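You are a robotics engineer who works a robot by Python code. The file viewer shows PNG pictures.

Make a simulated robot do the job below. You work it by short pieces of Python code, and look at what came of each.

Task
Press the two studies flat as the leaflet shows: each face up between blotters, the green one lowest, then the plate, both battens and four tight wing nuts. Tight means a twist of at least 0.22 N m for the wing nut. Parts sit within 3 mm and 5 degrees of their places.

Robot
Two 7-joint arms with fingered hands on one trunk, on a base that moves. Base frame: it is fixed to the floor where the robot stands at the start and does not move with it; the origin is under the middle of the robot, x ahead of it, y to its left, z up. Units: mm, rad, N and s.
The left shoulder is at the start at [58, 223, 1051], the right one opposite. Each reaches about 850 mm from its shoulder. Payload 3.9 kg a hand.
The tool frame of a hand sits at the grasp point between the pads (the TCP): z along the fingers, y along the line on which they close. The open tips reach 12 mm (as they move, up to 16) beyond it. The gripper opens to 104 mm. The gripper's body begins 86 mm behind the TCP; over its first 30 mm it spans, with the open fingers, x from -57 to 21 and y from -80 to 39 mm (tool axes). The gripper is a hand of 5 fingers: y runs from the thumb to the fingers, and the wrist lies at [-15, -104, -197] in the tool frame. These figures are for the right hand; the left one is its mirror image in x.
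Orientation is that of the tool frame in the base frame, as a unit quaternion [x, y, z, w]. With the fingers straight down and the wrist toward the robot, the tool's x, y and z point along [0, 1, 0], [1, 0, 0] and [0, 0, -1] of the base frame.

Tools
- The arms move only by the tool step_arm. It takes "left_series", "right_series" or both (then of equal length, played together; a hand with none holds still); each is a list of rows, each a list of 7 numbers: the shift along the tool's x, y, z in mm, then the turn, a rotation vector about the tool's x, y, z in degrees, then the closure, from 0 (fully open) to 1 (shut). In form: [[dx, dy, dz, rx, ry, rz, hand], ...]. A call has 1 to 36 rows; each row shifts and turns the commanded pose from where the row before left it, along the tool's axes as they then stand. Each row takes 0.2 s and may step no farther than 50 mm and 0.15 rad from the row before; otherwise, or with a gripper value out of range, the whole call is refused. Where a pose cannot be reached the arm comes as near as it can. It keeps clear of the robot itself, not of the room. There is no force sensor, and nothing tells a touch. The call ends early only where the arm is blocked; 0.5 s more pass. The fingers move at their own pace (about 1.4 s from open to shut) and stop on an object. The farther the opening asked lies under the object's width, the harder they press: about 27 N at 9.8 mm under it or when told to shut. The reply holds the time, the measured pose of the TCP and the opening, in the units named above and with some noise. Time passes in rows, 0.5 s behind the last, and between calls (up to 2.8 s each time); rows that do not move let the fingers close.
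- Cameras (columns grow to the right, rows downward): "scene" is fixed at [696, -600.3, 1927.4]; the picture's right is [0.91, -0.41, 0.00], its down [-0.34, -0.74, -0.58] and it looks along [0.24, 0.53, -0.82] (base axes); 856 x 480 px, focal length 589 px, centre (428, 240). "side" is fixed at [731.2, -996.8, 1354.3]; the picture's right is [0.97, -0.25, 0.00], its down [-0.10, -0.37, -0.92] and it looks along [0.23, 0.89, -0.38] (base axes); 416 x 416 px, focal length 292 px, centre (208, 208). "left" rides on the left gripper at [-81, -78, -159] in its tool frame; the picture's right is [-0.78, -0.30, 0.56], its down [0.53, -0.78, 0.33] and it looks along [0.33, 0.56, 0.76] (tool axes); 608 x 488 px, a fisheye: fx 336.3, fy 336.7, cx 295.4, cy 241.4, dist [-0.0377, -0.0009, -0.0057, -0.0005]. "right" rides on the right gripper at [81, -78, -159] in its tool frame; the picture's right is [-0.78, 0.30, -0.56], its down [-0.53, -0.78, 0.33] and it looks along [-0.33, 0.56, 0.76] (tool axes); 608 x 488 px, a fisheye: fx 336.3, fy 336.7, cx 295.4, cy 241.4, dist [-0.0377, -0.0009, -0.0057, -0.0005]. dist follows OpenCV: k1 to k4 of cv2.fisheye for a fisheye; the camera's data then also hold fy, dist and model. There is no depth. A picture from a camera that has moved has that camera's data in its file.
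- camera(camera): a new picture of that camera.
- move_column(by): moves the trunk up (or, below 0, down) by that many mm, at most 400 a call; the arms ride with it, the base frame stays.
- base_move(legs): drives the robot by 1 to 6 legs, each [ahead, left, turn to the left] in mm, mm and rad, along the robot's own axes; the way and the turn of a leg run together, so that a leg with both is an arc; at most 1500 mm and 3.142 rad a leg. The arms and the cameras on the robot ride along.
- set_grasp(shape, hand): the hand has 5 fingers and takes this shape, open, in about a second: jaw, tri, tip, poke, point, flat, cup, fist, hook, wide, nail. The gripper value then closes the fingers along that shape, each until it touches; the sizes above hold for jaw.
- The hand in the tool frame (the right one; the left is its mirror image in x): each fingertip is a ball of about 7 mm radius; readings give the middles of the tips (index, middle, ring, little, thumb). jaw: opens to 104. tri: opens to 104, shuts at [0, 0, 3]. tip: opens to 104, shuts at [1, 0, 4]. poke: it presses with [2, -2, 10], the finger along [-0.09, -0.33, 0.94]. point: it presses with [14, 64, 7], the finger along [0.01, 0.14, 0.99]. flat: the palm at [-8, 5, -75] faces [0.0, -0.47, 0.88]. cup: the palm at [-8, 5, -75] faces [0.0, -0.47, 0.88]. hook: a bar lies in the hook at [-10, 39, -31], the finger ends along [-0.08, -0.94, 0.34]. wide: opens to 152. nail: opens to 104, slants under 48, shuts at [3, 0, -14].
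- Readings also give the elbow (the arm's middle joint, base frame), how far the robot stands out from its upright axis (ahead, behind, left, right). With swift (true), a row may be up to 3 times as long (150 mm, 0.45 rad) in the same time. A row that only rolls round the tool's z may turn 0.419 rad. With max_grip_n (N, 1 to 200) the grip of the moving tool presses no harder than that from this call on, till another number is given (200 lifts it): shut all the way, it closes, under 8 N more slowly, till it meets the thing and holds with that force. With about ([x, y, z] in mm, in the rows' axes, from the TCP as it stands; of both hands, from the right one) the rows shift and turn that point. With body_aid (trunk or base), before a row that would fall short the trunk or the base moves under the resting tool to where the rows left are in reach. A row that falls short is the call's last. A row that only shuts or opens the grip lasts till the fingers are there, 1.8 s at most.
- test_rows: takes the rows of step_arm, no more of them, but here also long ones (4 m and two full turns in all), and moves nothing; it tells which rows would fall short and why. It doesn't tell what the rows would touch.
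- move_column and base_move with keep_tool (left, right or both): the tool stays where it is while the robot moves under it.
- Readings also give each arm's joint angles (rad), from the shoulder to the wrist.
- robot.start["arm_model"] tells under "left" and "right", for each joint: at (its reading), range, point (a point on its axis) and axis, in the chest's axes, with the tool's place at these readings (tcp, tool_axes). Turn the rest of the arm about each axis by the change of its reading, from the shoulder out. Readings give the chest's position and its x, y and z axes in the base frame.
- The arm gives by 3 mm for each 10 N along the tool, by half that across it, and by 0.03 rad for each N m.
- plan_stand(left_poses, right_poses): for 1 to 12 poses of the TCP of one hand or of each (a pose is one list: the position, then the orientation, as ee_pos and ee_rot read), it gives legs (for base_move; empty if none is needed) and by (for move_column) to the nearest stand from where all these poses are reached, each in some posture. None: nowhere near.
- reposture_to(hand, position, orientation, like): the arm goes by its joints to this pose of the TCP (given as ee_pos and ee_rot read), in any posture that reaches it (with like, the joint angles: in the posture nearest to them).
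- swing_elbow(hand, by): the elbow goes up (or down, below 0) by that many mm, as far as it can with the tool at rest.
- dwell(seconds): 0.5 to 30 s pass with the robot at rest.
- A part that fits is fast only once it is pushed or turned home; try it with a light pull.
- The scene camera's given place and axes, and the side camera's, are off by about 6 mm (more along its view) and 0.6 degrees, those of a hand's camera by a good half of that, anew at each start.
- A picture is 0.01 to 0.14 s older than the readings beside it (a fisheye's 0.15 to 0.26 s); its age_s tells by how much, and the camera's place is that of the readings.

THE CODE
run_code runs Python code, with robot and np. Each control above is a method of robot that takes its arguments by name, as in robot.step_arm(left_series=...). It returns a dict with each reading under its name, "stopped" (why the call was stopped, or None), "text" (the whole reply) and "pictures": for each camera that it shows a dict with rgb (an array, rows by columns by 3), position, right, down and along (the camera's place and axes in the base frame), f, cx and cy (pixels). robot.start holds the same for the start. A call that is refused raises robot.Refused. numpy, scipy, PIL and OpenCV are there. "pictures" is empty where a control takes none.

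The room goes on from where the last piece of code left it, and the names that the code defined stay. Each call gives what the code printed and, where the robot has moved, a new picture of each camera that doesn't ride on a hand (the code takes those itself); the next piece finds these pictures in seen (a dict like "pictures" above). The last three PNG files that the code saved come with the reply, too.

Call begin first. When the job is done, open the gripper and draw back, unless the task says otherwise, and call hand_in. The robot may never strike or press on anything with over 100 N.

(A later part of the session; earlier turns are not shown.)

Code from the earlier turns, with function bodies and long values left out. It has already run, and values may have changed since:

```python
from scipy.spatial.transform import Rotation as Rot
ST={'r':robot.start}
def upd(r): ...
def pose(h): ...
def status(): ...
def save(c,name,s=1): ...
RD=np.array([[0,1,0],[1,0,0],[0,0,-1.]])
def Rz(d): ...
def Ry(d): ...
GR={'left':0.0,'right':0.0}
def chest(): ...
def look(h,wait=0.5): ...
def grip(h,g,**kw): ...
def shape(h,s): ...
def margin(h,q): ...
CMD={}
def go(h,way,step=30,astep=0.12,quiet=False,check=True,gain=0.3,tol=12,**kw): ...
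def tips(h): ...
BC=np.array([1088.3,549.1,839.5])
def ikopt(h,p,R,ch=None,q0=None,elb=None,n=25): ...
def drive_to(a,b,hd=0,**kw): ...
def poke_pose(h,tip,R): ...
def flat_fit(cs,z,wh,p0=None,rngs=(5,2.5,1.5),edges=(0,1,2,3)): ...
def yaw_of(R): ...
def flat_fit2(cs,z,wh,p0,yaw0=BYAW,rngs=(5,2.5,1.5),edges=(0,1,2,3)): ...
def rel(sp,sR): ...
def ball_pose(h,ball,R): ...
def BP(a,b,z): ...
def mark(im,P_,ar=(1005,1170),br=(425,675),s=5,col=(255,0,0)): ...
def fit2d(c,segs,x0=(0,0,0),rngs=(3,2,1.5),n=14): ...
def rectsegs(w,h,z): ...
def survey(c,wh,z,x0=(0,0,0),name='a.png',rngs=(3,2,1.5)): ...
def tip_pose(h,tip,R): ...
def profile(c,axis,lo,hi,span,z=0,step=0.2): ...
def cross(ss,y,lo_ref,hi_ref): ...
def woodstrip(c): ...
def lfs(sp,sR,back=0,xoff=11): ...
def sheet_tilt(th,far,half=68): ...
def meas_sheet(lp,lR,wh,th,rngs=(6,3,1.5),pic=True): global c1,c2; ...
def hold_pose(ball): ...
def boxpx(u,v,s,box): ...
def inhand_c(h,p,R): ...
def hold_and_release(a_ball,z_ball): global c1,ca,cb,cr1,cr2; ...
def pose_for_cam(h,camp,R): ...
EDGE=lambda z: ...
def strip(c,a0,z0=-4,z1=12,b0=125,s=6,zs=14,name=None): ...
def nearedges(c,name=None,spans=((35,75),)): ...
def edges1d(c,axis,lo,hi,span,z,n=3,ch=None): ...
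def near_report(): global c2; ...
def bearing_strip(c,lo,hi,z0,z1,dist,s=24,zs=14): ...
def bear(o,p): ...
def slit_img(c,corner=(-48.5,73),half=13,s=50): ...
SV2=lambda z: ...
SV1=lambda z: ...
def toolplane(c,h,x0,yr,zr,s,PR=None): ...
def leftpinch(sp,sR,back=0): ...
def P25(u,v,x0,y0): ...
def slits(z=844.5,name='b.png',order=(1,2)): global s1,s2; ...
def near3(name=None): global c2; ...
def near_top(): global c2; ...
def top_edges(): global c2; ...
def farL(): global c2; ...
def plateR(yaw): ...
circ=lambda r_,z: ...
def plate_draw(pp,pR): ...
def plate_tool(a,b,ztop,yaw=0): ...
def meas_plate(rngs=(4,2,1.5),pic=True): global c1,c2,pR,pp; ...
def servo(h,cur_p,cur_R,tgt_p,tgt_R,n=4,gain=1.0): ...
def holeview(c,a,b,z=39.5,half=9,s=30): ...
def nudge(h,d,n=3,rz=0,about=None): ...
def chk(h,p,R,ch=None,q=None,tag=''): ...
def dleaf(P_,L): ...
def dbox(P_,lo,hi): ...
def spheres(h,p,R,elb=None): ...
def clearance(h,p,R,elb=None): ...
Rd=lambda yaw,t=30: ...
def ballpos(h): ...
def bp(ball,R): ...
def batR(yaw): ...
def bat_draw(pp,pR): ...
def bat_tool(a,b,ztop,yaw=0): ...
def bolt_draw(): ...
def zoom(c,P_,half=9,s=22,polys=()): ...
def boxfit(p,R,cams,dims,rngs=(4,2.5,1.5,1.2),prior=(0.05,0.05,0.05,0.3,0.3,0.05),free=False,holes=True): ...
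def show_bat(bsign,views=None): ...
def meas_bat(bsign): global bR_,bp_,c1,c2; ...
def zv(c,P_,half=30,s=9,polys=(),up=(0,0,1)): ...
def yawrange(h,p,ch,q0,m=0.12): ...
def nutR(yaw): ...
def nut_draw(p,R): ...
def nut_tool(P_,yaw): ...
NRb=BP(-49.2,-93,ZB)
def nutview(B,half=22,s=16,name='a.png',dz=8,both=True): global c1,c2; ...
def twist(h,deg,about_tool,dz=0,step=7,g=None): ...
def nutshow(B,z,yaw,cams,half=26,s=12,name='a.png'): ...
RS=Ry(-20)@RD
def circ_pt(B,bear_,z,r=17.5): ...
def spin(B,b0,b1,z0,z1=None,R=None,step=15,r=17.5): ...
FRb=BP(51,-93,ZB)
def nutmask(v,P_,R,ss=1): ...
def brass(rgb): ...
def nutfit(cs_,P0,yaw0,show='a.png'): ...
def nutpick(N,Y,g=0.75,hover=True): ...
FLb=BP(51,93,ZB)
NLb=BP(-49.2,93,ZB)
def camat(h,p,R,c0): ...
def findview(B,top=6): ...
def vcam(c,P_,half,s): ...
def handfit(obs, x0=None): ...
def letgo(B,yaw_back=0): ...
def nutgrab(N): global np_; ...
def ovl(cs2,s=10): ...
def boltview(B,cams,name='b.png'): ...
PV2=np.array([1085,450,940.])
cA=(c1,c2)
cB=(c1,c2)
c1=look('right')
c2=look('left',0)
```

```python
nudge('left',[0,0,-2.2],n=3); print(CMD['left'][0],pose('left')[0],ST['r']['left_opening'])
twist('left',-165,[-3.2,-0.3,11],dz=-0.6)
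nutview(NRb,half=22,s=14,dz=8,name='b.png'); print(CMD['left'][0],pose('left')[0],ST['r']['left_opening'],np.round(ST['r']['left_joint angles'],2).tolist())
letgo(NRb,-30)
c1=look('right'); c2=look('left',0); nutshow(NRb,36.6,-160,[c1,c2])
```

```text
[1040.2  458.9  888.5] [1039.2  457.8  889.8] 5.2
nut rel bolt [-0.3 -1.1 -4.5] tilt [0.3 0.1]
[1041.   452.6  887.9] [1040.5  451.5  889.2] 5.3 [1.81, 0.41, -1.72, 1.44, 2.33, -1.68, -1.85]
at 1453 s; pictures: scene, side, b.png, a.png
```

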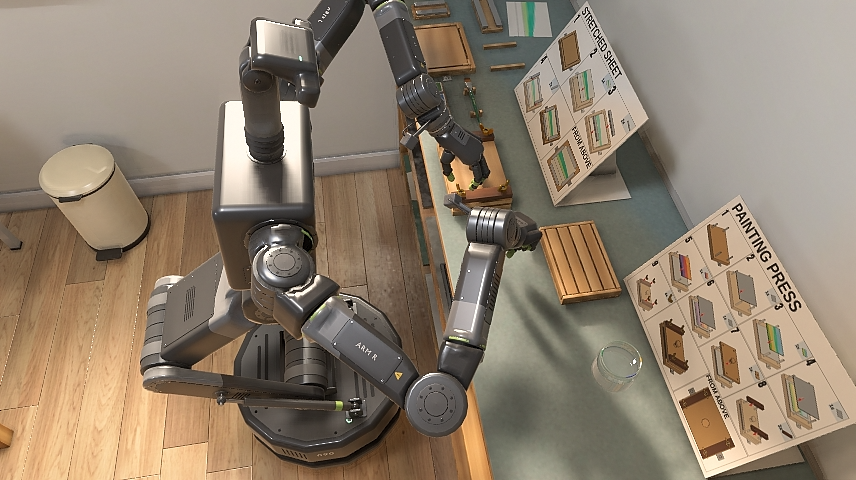

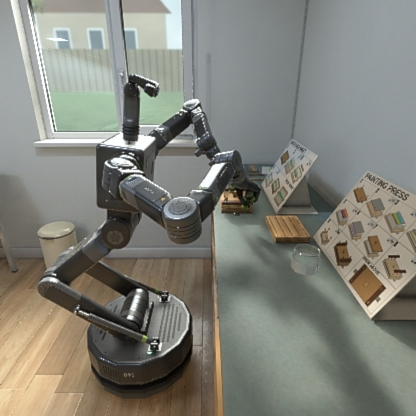

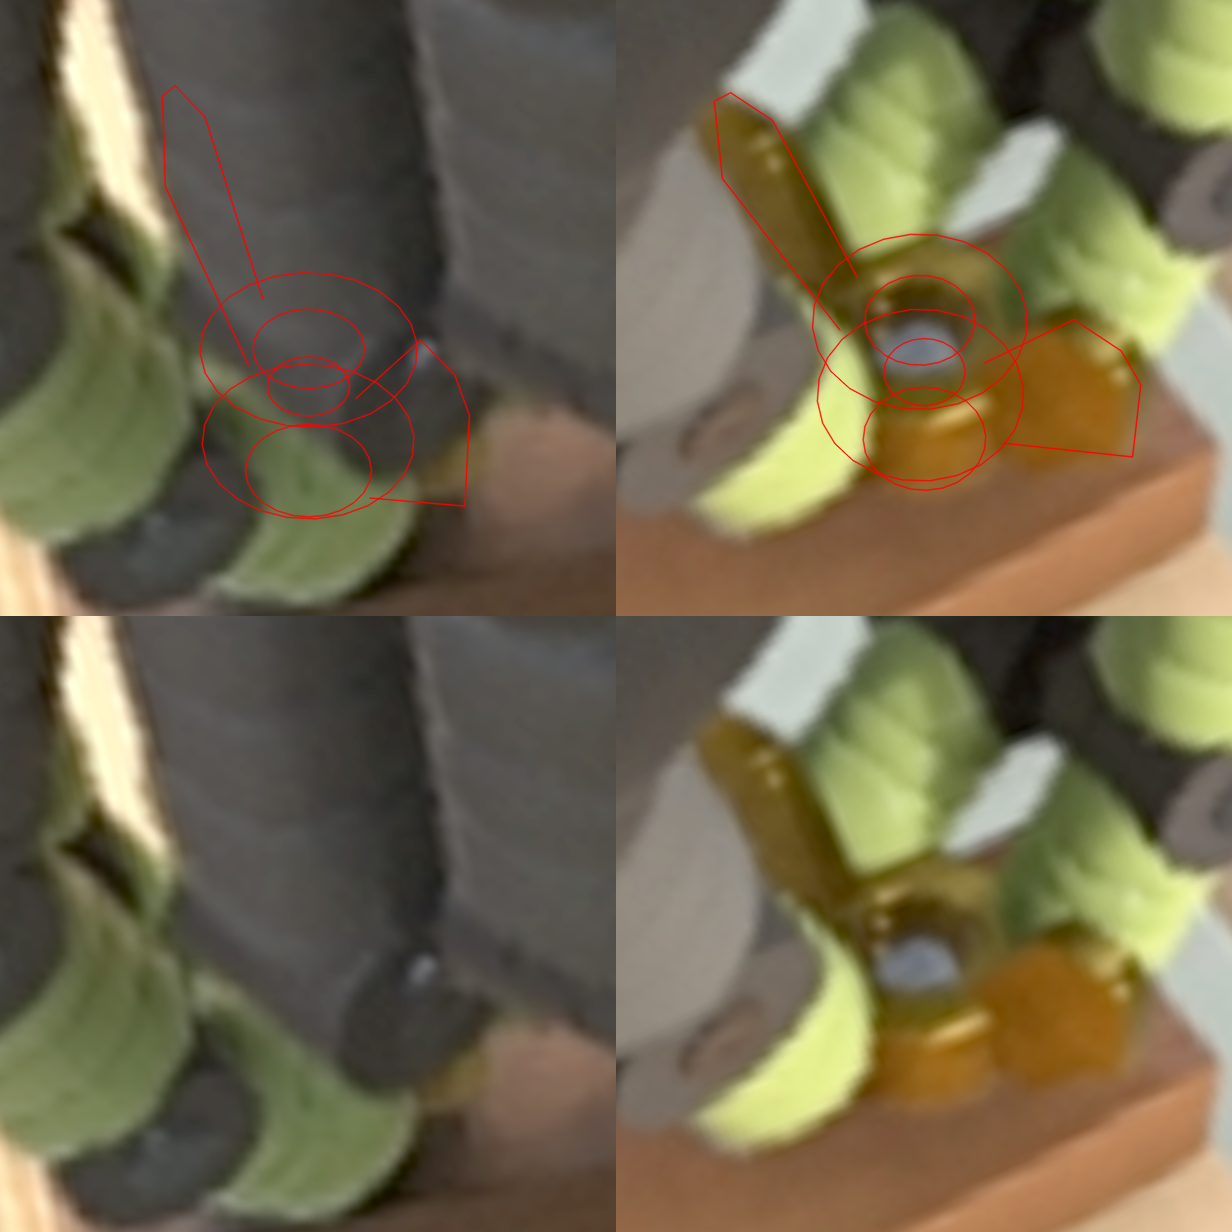

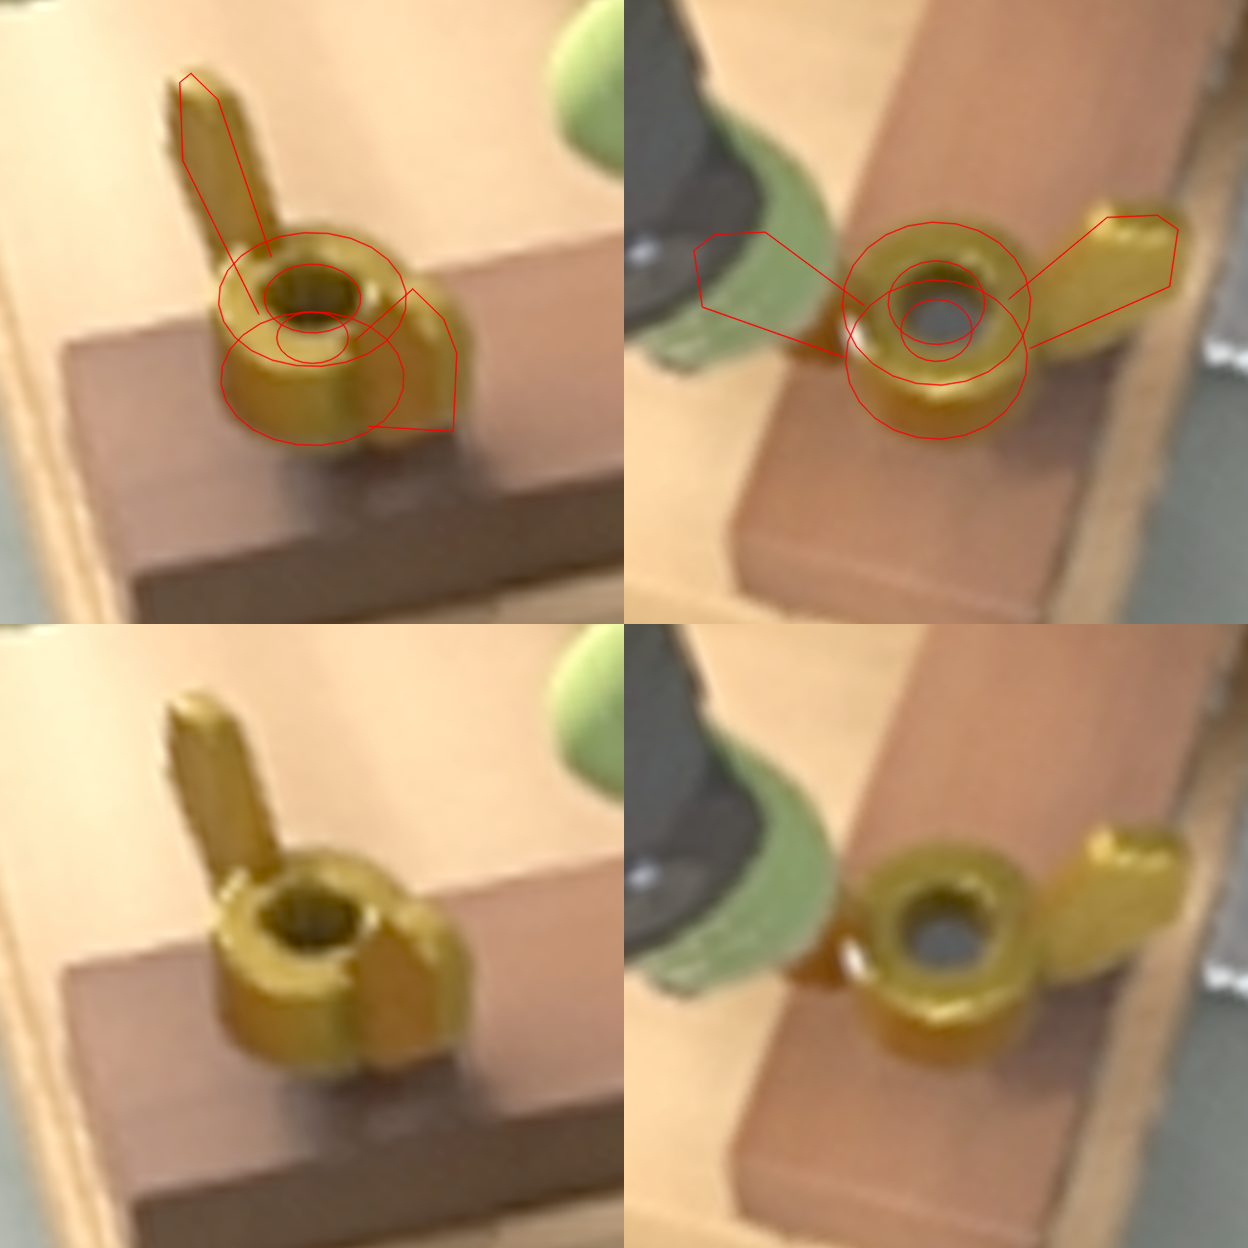

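```python
go('left',[([1080,500,980],Rz(-30)@RD)])
shape('left','poke'); grip('left',1.0,max_grip_n=200); print(tips('left'))
BOL={'NR':NRb,'FR':FRb,'NL':NLb,'FL':FLb}
for yw in (0,-30,-50):
    R=Rz(yw)@RS
    for k,B in BOL.items():
        ms=[]
        for be in (0,90,180,270):
            p,_=bp(circ_pt(B,be,51),R); q=ikopt('left',p,R,chest(),np.array(ST['r']['left_joint angles'])); ms.append(None if q is None else round(margin('left',q),2))
        print(yw,k,ms)
```

```text
left at [1077.5  499.8  982.1] err [-2.5 -0.2  2.1] aerr [-0.2  0.   0. ] open 37.1
[[ -3.    0.2   3.2]
 [  8.2  -3.7 -47.3]
 [ 25.   -7.4 -55.5]
 [ 37.1  -8.4 -61.9]
 [ -6.   -3.  -41.5]]
0 NR [0.08, None, None, 0.06]
0 FR [0.41, 0.32, 0.29, 0.37]
0 NL [None, None, None, None]
0 FL [0.33, 0.28, 0.21, 0.26]
-30 NR [0.09, 0.02, None, 0.04]
-30 FR [0.45, 0.37, 0.32, 0.39]
-30 NL [0.2, 0.18, 0.09, 0.11]
-30 FL [0.54, 0.5, 0.41, 0.45]
-50 NR [0.22, 0.16, 0.1, 0.16]
-50 FR [0.6, 0.53, 0.46, 0.53]
-50 NL [0.41, 0.39, 0.3, 0.32]
-50 FL [0.76, 0.73, 0.63, 0.67]
at 1456 s; pictures: scene, side
```

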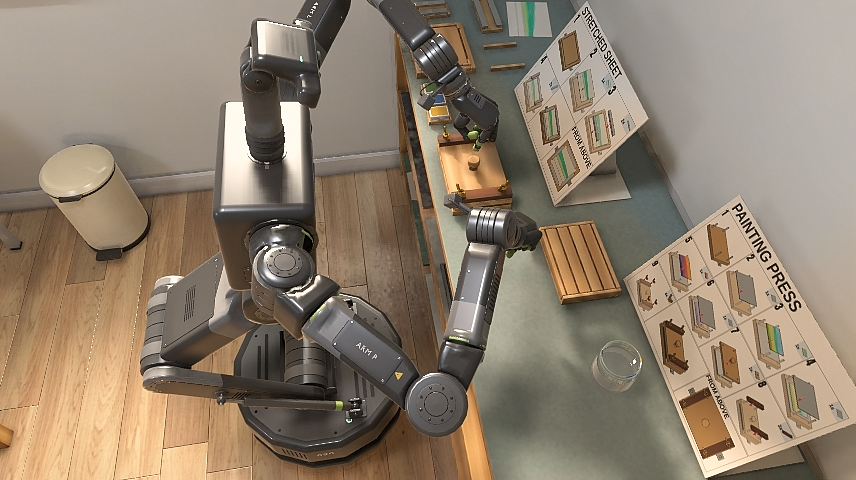

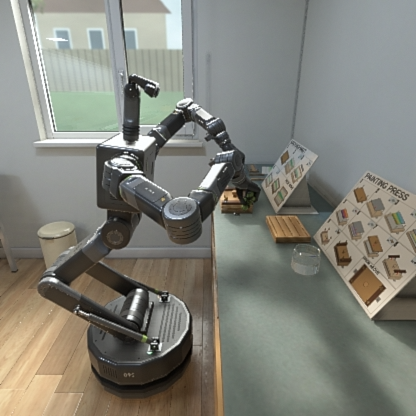

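```python
drive_to(550,380,0); status()
RSP=Rz(-45)@RS
for yw in (0,-45,-90):
    R=Rz(yw)@RS
    for k,B in BOL.items():
        ms=[]
        for be in (0,90,180,270):
            p,_=bp(circ_pt(B,be,51),R); q=ikopt('left',p,R,chest(),np.array(ST['r']['left_joint angles'])); ms.append(None if q is None else round(margin('left',q),2))
        print(yw,k,ms)
go('right',[(np.array([1099,255,925.]),Rz(35)@RD)])
go('left',[bp(circ_pt(NRb,20,100),RSP)])
c1=look('right'); c2=look('left',0); nutshow(NRb,36.6,-160,[c1,c2]); save(c2['rgb'],'b.png')
```

```text
robot [553. 379.] -0.004
t 1457.7 robotT [553. 379.] hd -0.004 chest [ 564.1  377.  1082.2] pitch 7.8 travel [-199.0, 193.0]
left [1012.6  499.2  981.9] y [0.866, -0.5, 0.001] z [-0.0, -0.003, -1.0] open 0.0 poke q [2.46, 0.81, -2.12, 2.12, 1.56, -0.86, 0.82] elb [ 784.5  826.  1232.7]
right [1031.8  255.4  923.7] y [0.769, 0.639, 0.002] z [0.001, 0.002, -1.0] open 0.0 tri q [1.45, 0.85, -1.11, 2.05, -1.88, 1.3, -2.68] elb [ 826.7  -78.1 1028. ]
0 NR [0.29, 0.21, 0.18, 0.26]
0 FR [0.64, 0.56, 0.52, 0.59]
0 NL [0.21, 0.16, 0.09, 0.14]
0 FL [0.58, 0.53, 0.45, 0.5]
-45 NR [0.42, 0.35, 0.29, 0.36]
-45 FR [0.83, 0.75, 0.68, 0.76]
-45 NL [0.57, 0.54, 0.45, 0.48]
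-45 FL [0.98, 0.93, 0.83, 0.87]
-90 NR [0.77, 0.77, 0.78, 0.82]
-90 FR [0.62, 0.62, 0.67, 0.67]
-90 NL [0.5, 0.5, 0.55, 0.56]
-90 FL [0.32, 0.33, 0.41, 0.4]
right at [1098.   254.8  925.5] err [-1.  -0.2  0.5] aerr [-0.  -0.1  0.1] open 0.0
left at [1056.3  466.3  941. ] err [-0.1  1.3 -1. ] aerr [-0.   0.2 -0.2] open 0.0
at 1461 s; pictures: scene, side, a.png, b.png
```

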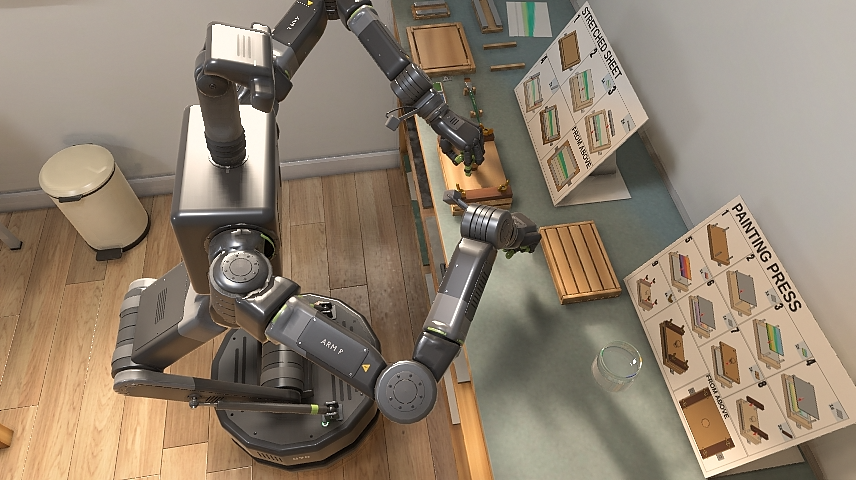

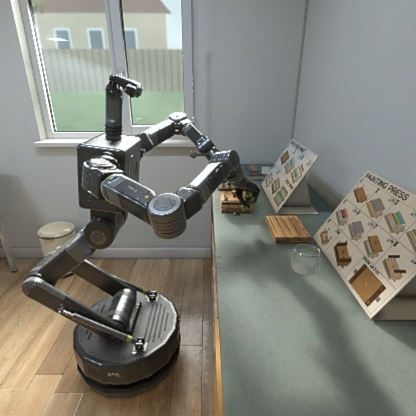

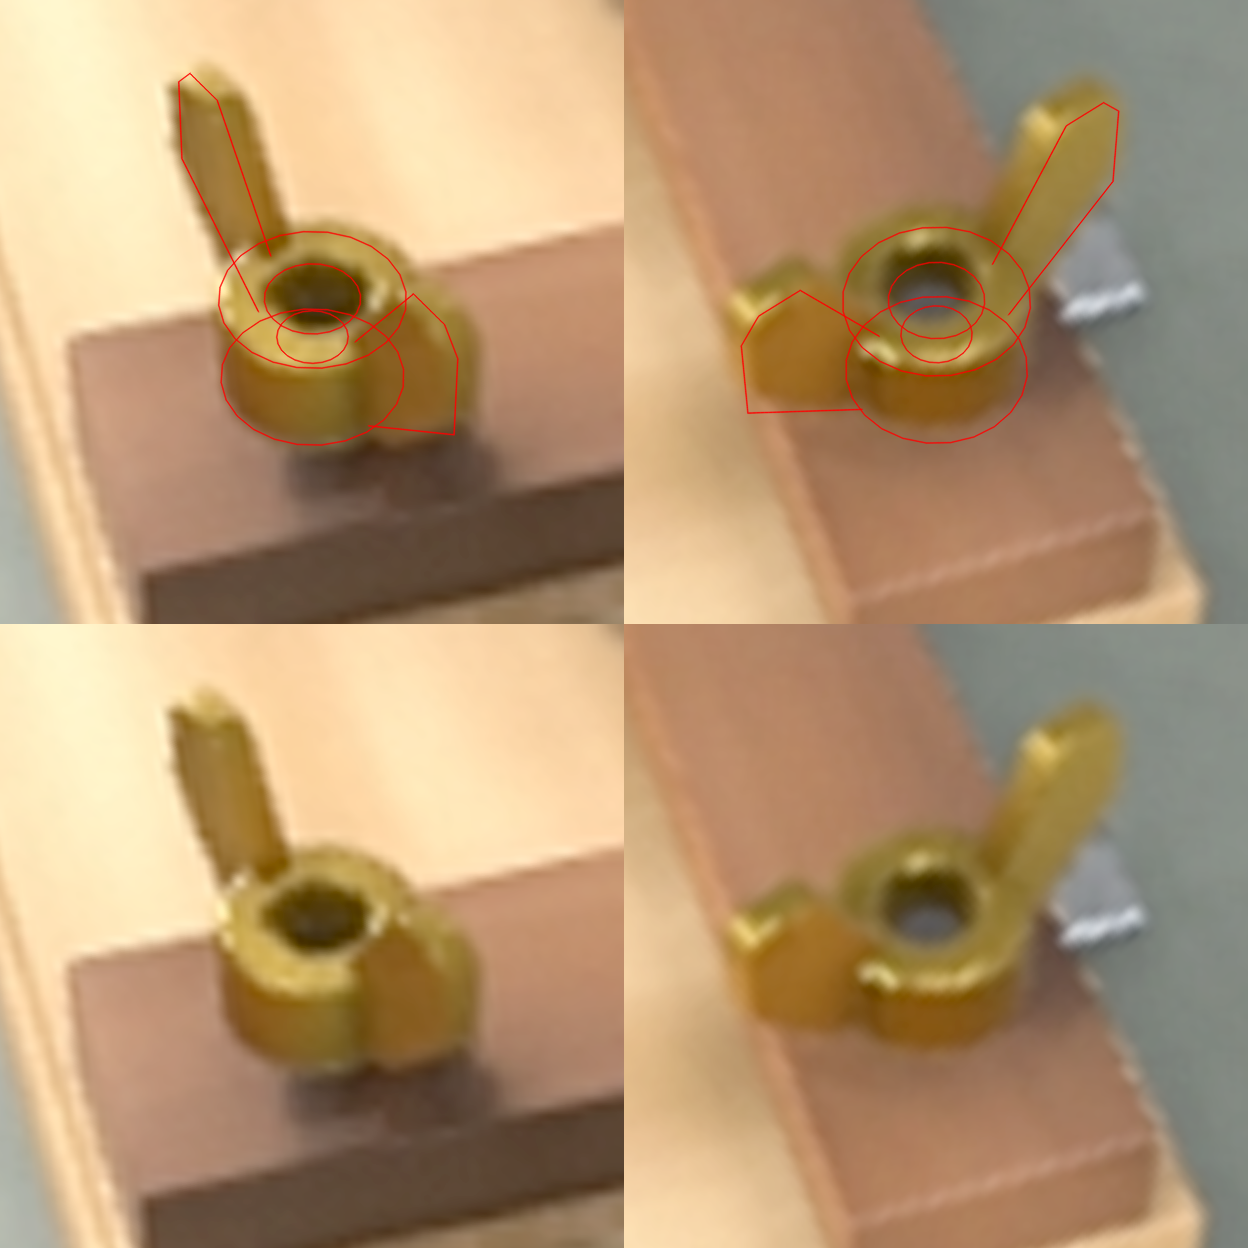

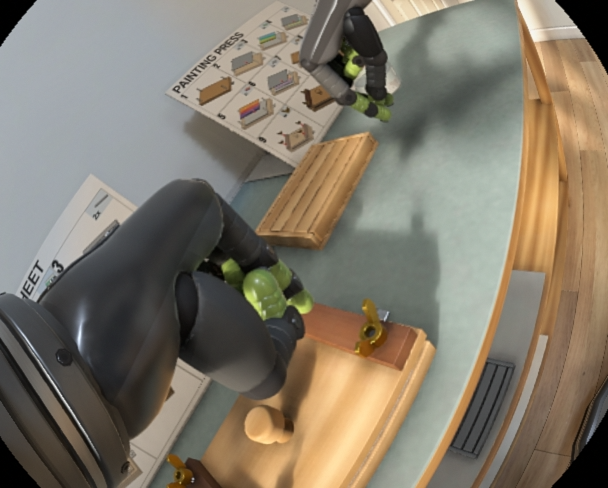

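```python
def ballstate(B):
    b=ballpos('left'); d=b-B; return round(float(np.degrees(np.arctan2(d[1],d[0]))),1),round(float(np.hypot(*d[:2])),1),round(float(b[2]-BC[2]),1)
def spin_free(B,b0,b1,z0,z1,R=None,chunk=180):
    R=RSP if R is None else R; n=int(np.ceil(abs(b1-b0)/chunk))
    for k in range(n):
        s,e=b0+(b1-b0)*k/n,b0+(b1-b0)*(k+1)/n
        spin(B,s,e,z0+(z1-z0)*k/n,z0+(z1-z0)*(k+1)/n,R=R); st=ballstate(B); lag=(st[0]-e+180)%360-180
        print(round(e),st,'lag',round(lag,1),'tip',tips('left')[0])
        if abs(lag)>12: print('LAG'); return e
    return b1
def finger_in(B,be,z,R=None):
    R=RSP if R is None else R
    go('left',[bp(circ_pt(B,be,82),R)],gain=0.5,quiet=True); go('left',[bp(circ_pt(B,be,z),R)+(None,3)],gain=0.3,quiet=True); print('in',ballstate(B))
def finger_out(B,be,z,R=None,back=25):
    R=RSP if R is None else R
    go('left',[bp(circ_pt(B,be+back/2,z),R),bp(circ_pt(B,be+back,z),R),bp(circ_pt(B,be+back,90),R),bp(circ_pt(B,20,100),R)],gain=0,quiet=True)
finger_in(NRb,20,51)
e=spin_free(NRb,20,-670,51,49)
finger_out(NRb,e,49)
c1=look('right'); c2=look('left',0); nutshow(NRb,34.4,e-30-90,[c1,c2])
```

```text
in (27.0, 17.7, 51.0)
-152 (-153.9, 22.2, 50.7) lag -1.4 tip [-2.9 -0.4  2.2]
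-325 (43.7, 17.8, 48.8) lag 8.7 tip [-2.4 -2.   2.5]
-498 (-159.7, 22.3, 48.2) lag -22.2 tip [-4.2 -7.4 -0.1]
LAG
at 1474 s; pictures: scene, side, a.png
```

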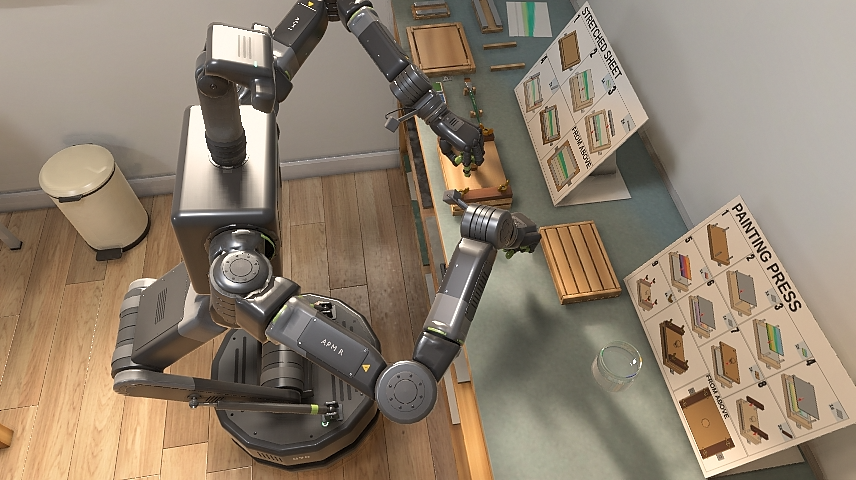

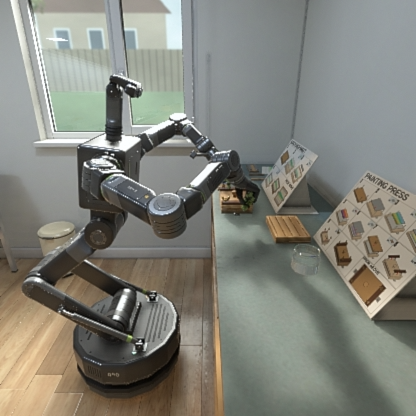

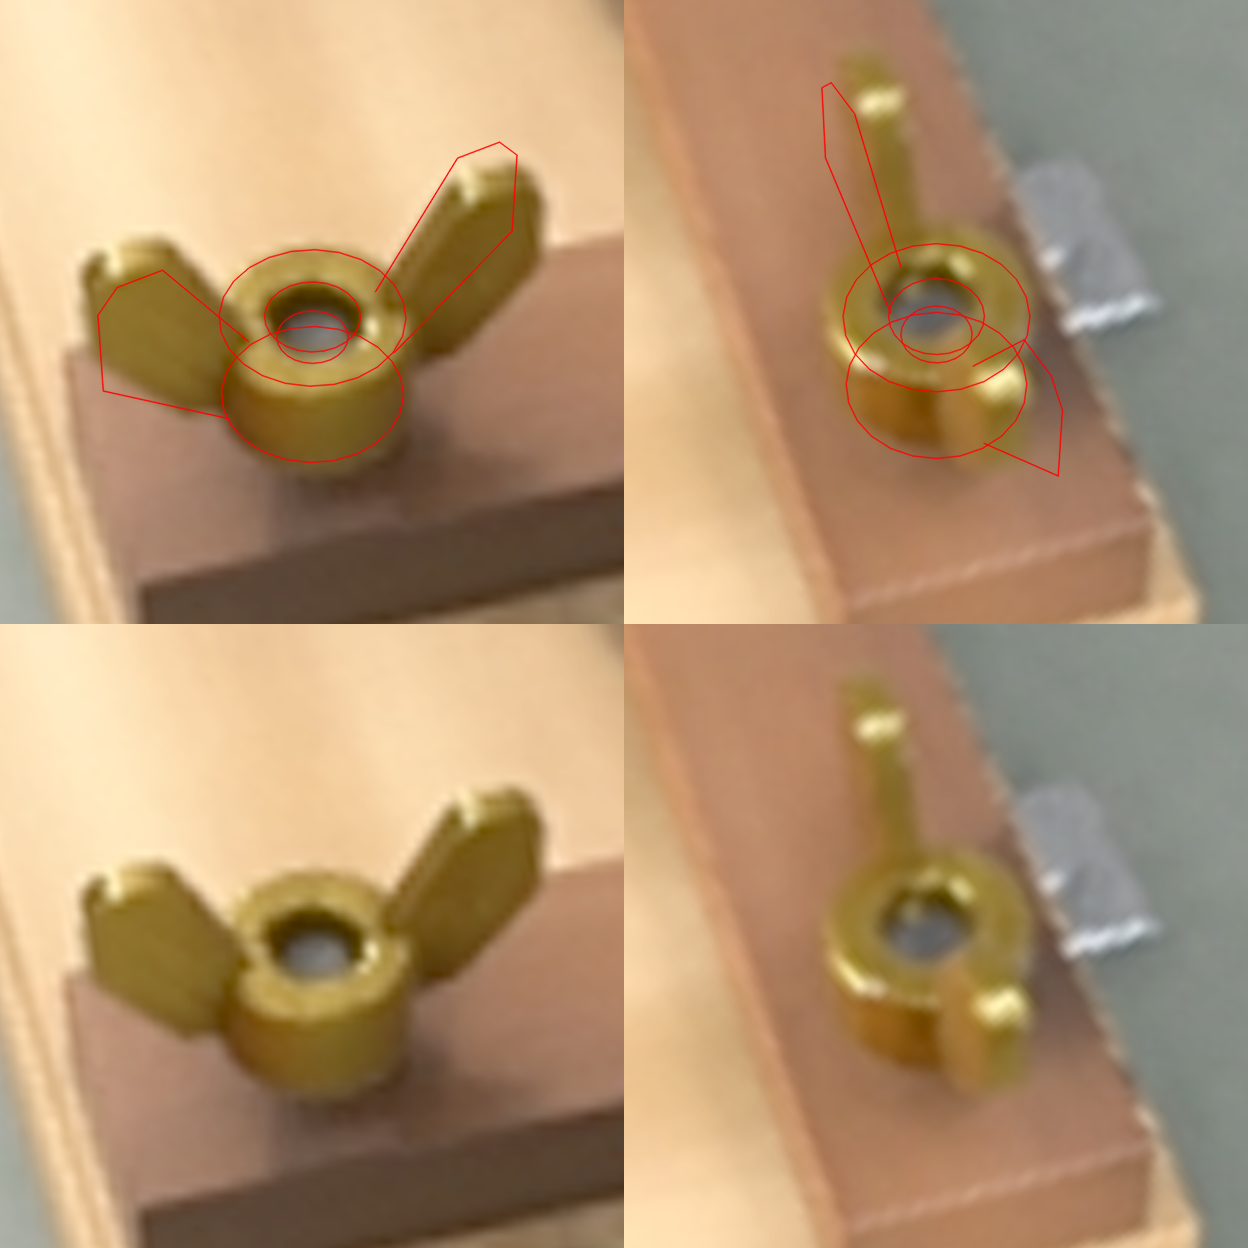

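```python
print(tips('left'),ST['r']['left_opening'],GR)
for i in range(3):
    upd(robot.dwell(seconds=0.5)); print(tips('left')[0],pose('left')[0])
print(ST['r']['text'])
```

```text
[[ -2.5   0.2   2.9]
 [  8.2  -3.7 -47.3]
 [ 25.   -7.4 -55.5]
 [ 37.1  -8.4 -61.9]
 [ -6.   -3.  -41.5]] 0.0 {'left': 1.0, 'right': 1.0}
[-2.5  0.2  2.9] [1054.7  464.1  941.3]
[-2.5  0.2  2.9] [1054.7  464.1  941.2]
[-2.5  0.2  2.9] [1054.7  464.1  941.2]
time_s: 1475.8
left_ee_pos: [1139.2, 173.4, 941.2]
left_ee_rot: [0.951, 0.253, 0.046, 0.169]
left_opening: 0.0
left_shape: poke
left_fingertips: [[-2.5, 0.2, 2.9], [8.2, -3.7, -47.3], [25.0, -7.4, -55.5], [37.1, -8.4, -61.9], [-6.0, -3.0, -41.5]]
left_joint angles: [2.162, 0.906, -2.066, 2.117, 1.044, -0.445, 0.834]
left_elbow: [995.5, 611.7, 1164.1]
right_ee_pos: [1126.2, -40.3, 923.3]
right_ee_rot: [0.574, 0.819, 0.0, 0.0]
right_opening: 0.0
right_shape: tri
right_fingertips: [[7.9, 3.5, 3.1], [-9.9, -6.9, -3.0], [-24.7, -3.2, -65.5], [-37.4, -4.8, -71.0], [0.0, 9.2, -1.3]]
right_joint angles: [1.489, 0.738, -1.131, 1.81, -1.915, 1.293, -2.738]
right_elbow: [809.5, -271.6, 1027.7]
trunk travel left (down, up): [-199.0, 193.0]
robot x, y, heading: [632.7, 221.9, -0.267]
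stands out: [600.0, 415.0, 544.0, 506.0]
chest position: [642.7, 217.6, 1081.9]
chest axes: [[0.9562, -0.2591, -0.1361], [0.2615, 0.9652, -0.0001], [0.1314, -0.0355, 0.9907]]
at 1476 s; pictures: scene, side
```

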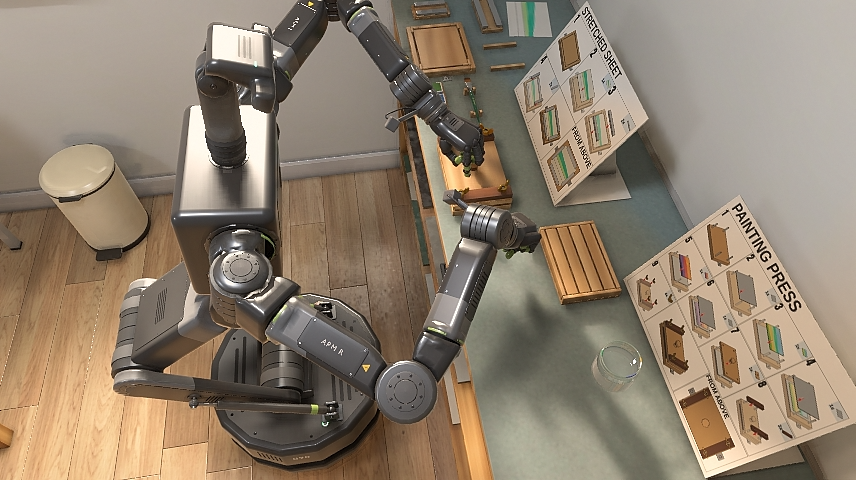

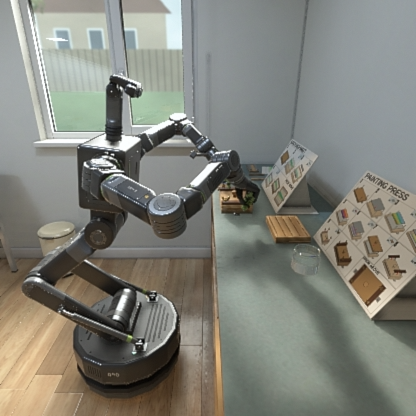

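```python
def logrow(B,be,z,R,r=17.5):
    pm,Rm=pose('left'); pc,Rc=CMD['left']; e=pm-pc; t=np.radians(be); er=np.array([np.cos(t),np.sin(t),0]); et=np.array([np.sin(t),-np.cos(t),0])
    df=Rm@(tips('left')[0]-TIP0)
    print(round(be),'tcp err rad %.1f fwd %.1f z %.1f | finger rad %.1f fwd %.1f z %.1f'%(e@er,e@et,e[2],df@er,df@et,df[2]),ballstate(B),np.round(np.degrees(Rot.from_matrix(Rm@Rc.T).as_rotvec()),1))
TIP0=np.array([-2.6,0.2,3.0])
for be in range(20,-341,-45):
    spin(NRb,be+45 if be<20 else be+1,be,100,R=RSP); logrow(NRb,be,100,RSP)
```

```text
20 tcp err rad -1.9 fwd 0.3 z -0.8 | finger rad 0.1 fwd -0.1 z 0.1 (22.9, 15.1, 99.0) [-0.  -0.2 -0.1]
-25 tcp err rad -2.1 fwd 1.6 z -0.0 | finger rad 0.0 fwd -0.1 z 0.1 (-30.3, 14.3, 99.8) [-0.  -0.2 -0.1]
-70 tcp err rad -1.0 fwd 2.7 z -0.5 | finger rad -0.1 fwd -0.1 z 0.1 (-82.1, 15.8, 99.3) [-0.  -0.2 -0.1]
-115 tcp err rad 1.0 fwd 1.0 z 0.1 | finger rad -0.1 fwd -0.0 z 0.1 (-121.9, 18.3, 99.9) [-0.  -0.2 -0.1]
-160 tcp err rad 3.6 fwd 0.3 z -0.5 | finger rad -0.1 fwd 0.1 z 0.1 (-163.7, 21.8, 99.3) [-0.  -0.2 -0.1]
-205 tcp err rad -0.1 fwd -0.9 z -0.7 | finger rad -0.0 fwd 0.1 z 0.1 (156.7, 18.6, 99.1) [-0.  -0.2 -0.1]
-250 tcp err rad 0.2 fwd -2.1 z 0.9 | finger rad 0.1 fwd 0.1 z 0.1 (118.2, 18.9, 100.7) [-0.  -0.2 -0.1]
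-295 tcp err rad -0.2 fwd -1.6 z -0.3 | finger rad 0.1 fwd 0.0 z 0.1 (73.9, 17.8, 99.5) [-0.2 -0.2 -0.1]
-340 tcp err rad -2.1 fwd 1.0 z -0.2 | finger rad 0.1 fwd -0.1 z 0.1 (20.3, 14.8, 99.6) [-0.  -0.2 -0.1]
at 1485 s; pictures: scene, side
```

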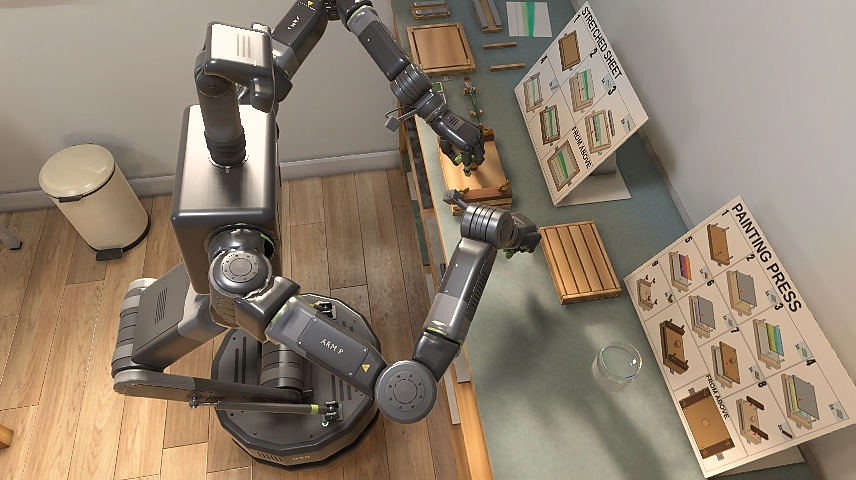

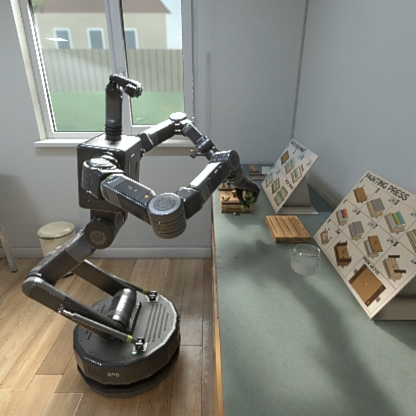

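```python
def bp(ball,R): return np.array(ball,float)-R@TIP0,R
def center(h='left',n=4):
    # estimate the offset between my commanded pose and the arm's from several small moves
    es=[];rs=[]
    for d in ([0,0,3],[0,0,-3])*(n//2):
        nudge(h,d,n=1); pm,Rm=pose(h); es.append(pm-CMD[h][0]); rs.append(Rot.from_matrix(Rm@CMD[h][1].T).as_rotvec())
    e=np.mean(es,0); CMD[h]=(CMD[h][0]+e,Rot.from_rotvec(np.mean(rs,0)).as_matrix()@CMD[h][1]); return e
print(center())
def finger_in(B,be,z,R=None):
    R=RSP if R is None else R
    go('left',[bp(circ_pt(B,be,82),R)],gain=0,quiet=True); e=center(); go('left',[bp(circ_pt(B,be,z),R)+(None,3)],gain=0,quiet=True); print('in',ballstate(B),e)
finger_in(NRb,93,49)
ims=[]
for be in range(63,-180,-30):
    spin(NRb,be+30,be,49,R=RSP); logrow(NRb,be,49,RSP); ims.append(zv(look('right',0),NRb+[0,0,8],half=32,s=6))
save(np.vstack([np.hstack(ims[i:i+3]) for i in (0,3,6)]),'a.png')
```

```text
[-2.1 -0.5 -0.3]
in (94.8, 16.4, 50.4) [ 0.4  0.7 -0.8]
63 tcp err rad -1.0 fwd 0.5 z -0.3 | finger rad 0.1 fwd -0.0 z 0.1 (61.1, 16.6, 48.8) [ 0.  -0.1  0.2]
33 tcp err rad 0.3 fwd 0.7 z 0.8 | finger rad -0.9 fwd -0.7 z -0.2 (32.8, 16.9, 49.6) [-0.  -0.1  0.5]
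3 tcp err rad -0.1 fwd -0.2 z 0.3 | finger rad -0.4 fwd -0.8 z 0.0 (6.5, 17.1, 49.4) [-0.  -0.1  0.5]
-27 tcp err rad 0.6 fwd 1.0 z 0.6 | finger rad 4.5 fwd 0.9 z -0.2 (-31.7, 22.6, 49.5) [-0.  -0.1  0.5]
-57 tcp err rad 1.4 fwd 1.2 z 0.2 | finger rad 2.6 fwd -1.2 z 0.0 (-57.1, 21.5, 49.3) [-0.1  0.   0.4]
-87 tcp err rad 2.0 fwd 0.5 z 2.2 | finger rad 2.8 fwd -3.4 z -0.0 (-79.5, 22.5, 51.2) [-0.  -0.1  0.4]
-117 tcp err rad 2.3 fwd -0.5 z 1.6 | finger rad -0.5 fwd 2.6 z 0.3 (-123.3, 19.4, 51.0) [-0.  -0.1  0.5]
-147 tcp err rad 1.1 fwd -1.4 z 1.0 | finger rad -0.9 fwd 0.5 z 0.2 (-144.0, 17.7, 50.3) [-0.1  0.   0.4]
-177 tcp err rad 0.9 fwd -2.8 z 0.3 | finger rad -2.3 fwd -1.3 z -0.1 (-162.6, 16.6, 49.3) [-0.1  0.   0.4]
at 1500 s; pictures: scene, side, a.png
```

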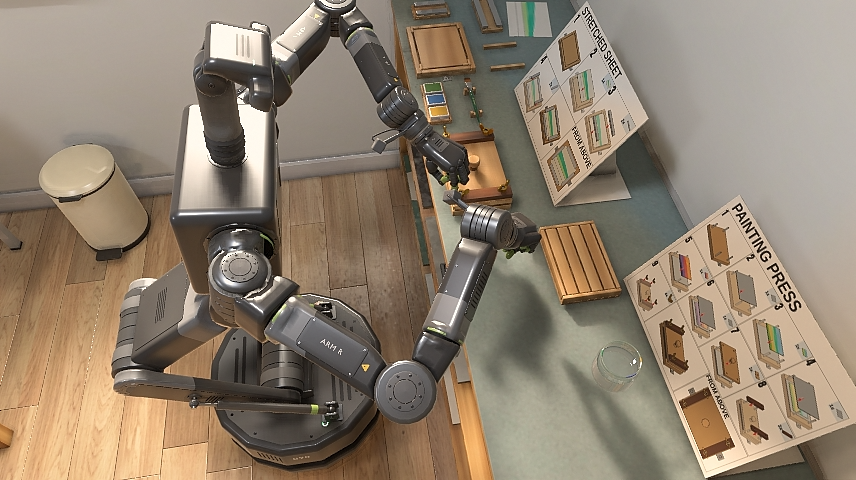

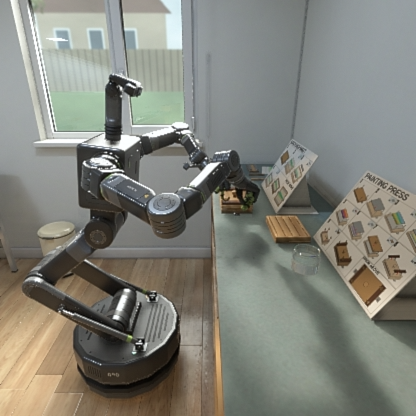

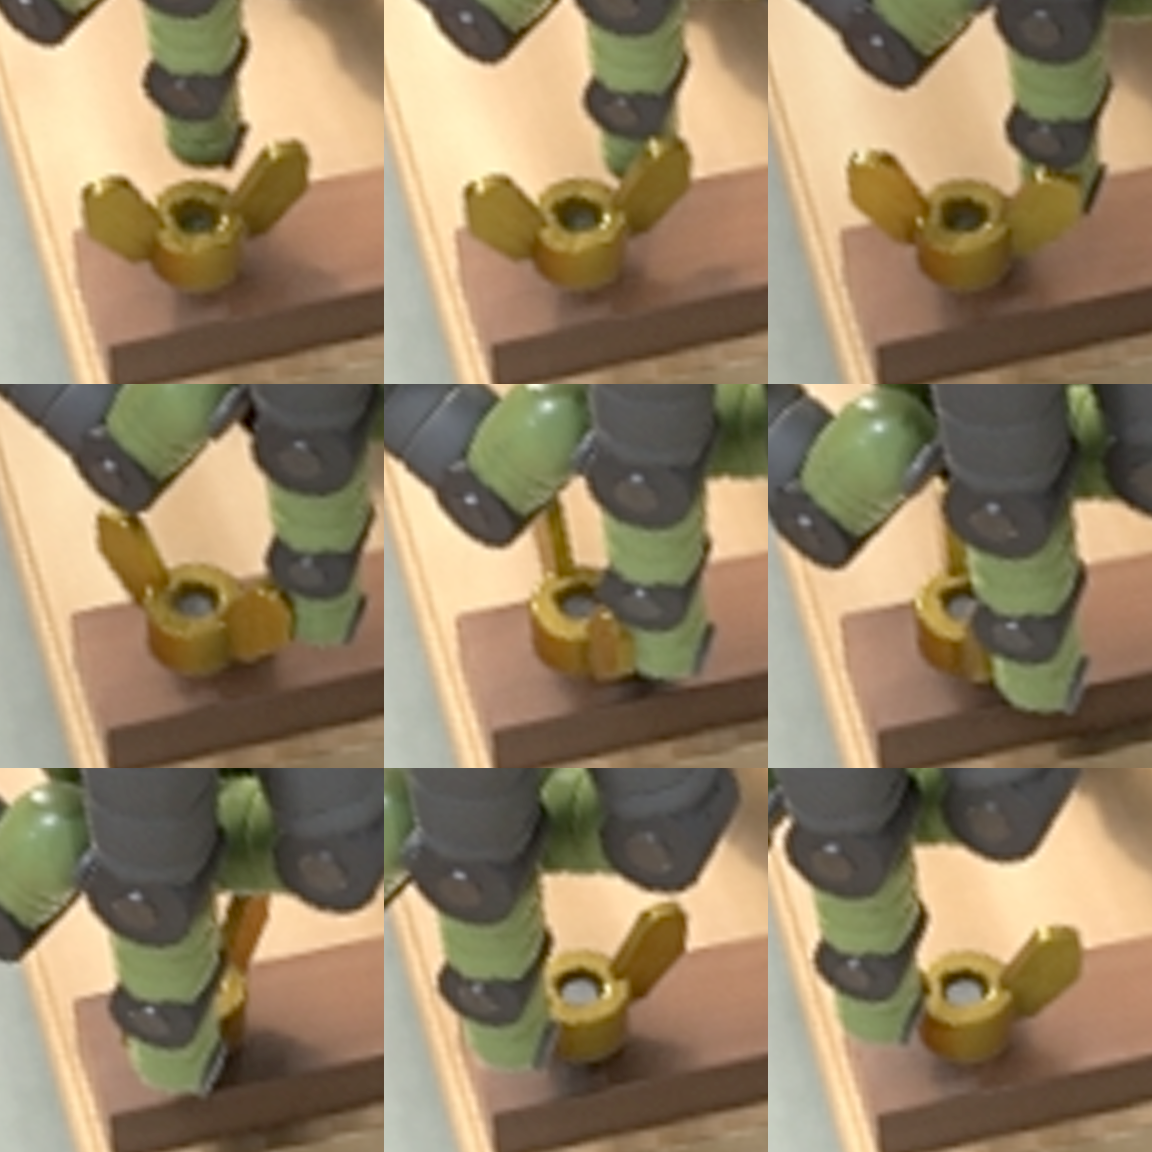

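```python
ims=[]
for be in range(-197,-370,-20):
    spin(NRb,be+20,be,48.5,R=RSP,step=10,r=17); logrow(NRb,be,48.5,RSP); ims.append(zv(look('right',0),NRb+[0,0,8],half=32,s=6))
    st=ballstate(NRb); lag=(st[0]-be+180)%360-180
    if lag>30: break
while len(ims)<9: ims.append(ims[-1]*0)
save(np.vstack([np.hstack(ims[i:i+3]) for i in (0,3,6)]),'a.png')
```

```text
-197 tcp err rad -1.4 fwd -1.7 z 1.1 | finger rad 1.2 fwd 1.2 z 0.6 (164.8, 16.8, 50.2) [-0.  -0.1  0.4]
-217 tcp err rad -2.0 fwd -1.2 z -0.2 | finger rad 6.5 fwd 0.6 z 0.2 (144.7, 21.5, 48.5) [-0.  -0.1  0.5]
-237 tcp err rad -0.8 fwd -0.7 z 0.6 | finger rad 6.5 fwd -4.2 z 0.9 (135.2, 23.2, 50.0) [-0.1  0.   0.4]
-257 tcp err rad -0.5 fwd 0.1 z 0.5 | finger rad 5.3 fwd -3.6 z 1.1 (111.9, 22.0, 50.1) [-0.  -0.1  0.4]
-277 tcp err rad -1.4 fwd 0.6 z 2.0 | finger rad 2.9 fwd -4.6 z 0.5 (95.0, 18.9, 51.0) [-0.1  0.   0.4]
-297 tcp err rad -0.0 fwd 1.8 z 2.1 | finger rad 1.2 fwd -5.3 z 0.5 (73.7, 18.5, 51.1) [-0.  -0.1  0.4]
-317 tcp err rad -0.1 fwd -0.4 z 1.8 | finger rad -0.3 fwd -6.8 z 0.3 (66.4, 18.1, 50.6) [-0.  -0.1  0.5]
-337 tcp err rad -1.7 fwd 0.0 z 1.3 | finger rad -2.6 fwd -6.3 z 0.3 (49.1, 14.1, 50.1) [-0.  -0.1  0.5]
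-357 tcp err rad 0.5 fwd -0.4 z 0.2 | finger rad -1.6 fwd -1.6 z 0.3 (10.2, 16.1, 49.0) [-0.  -0.1  0.5]
at 1508 s; pictures: scene, side, a.png
```

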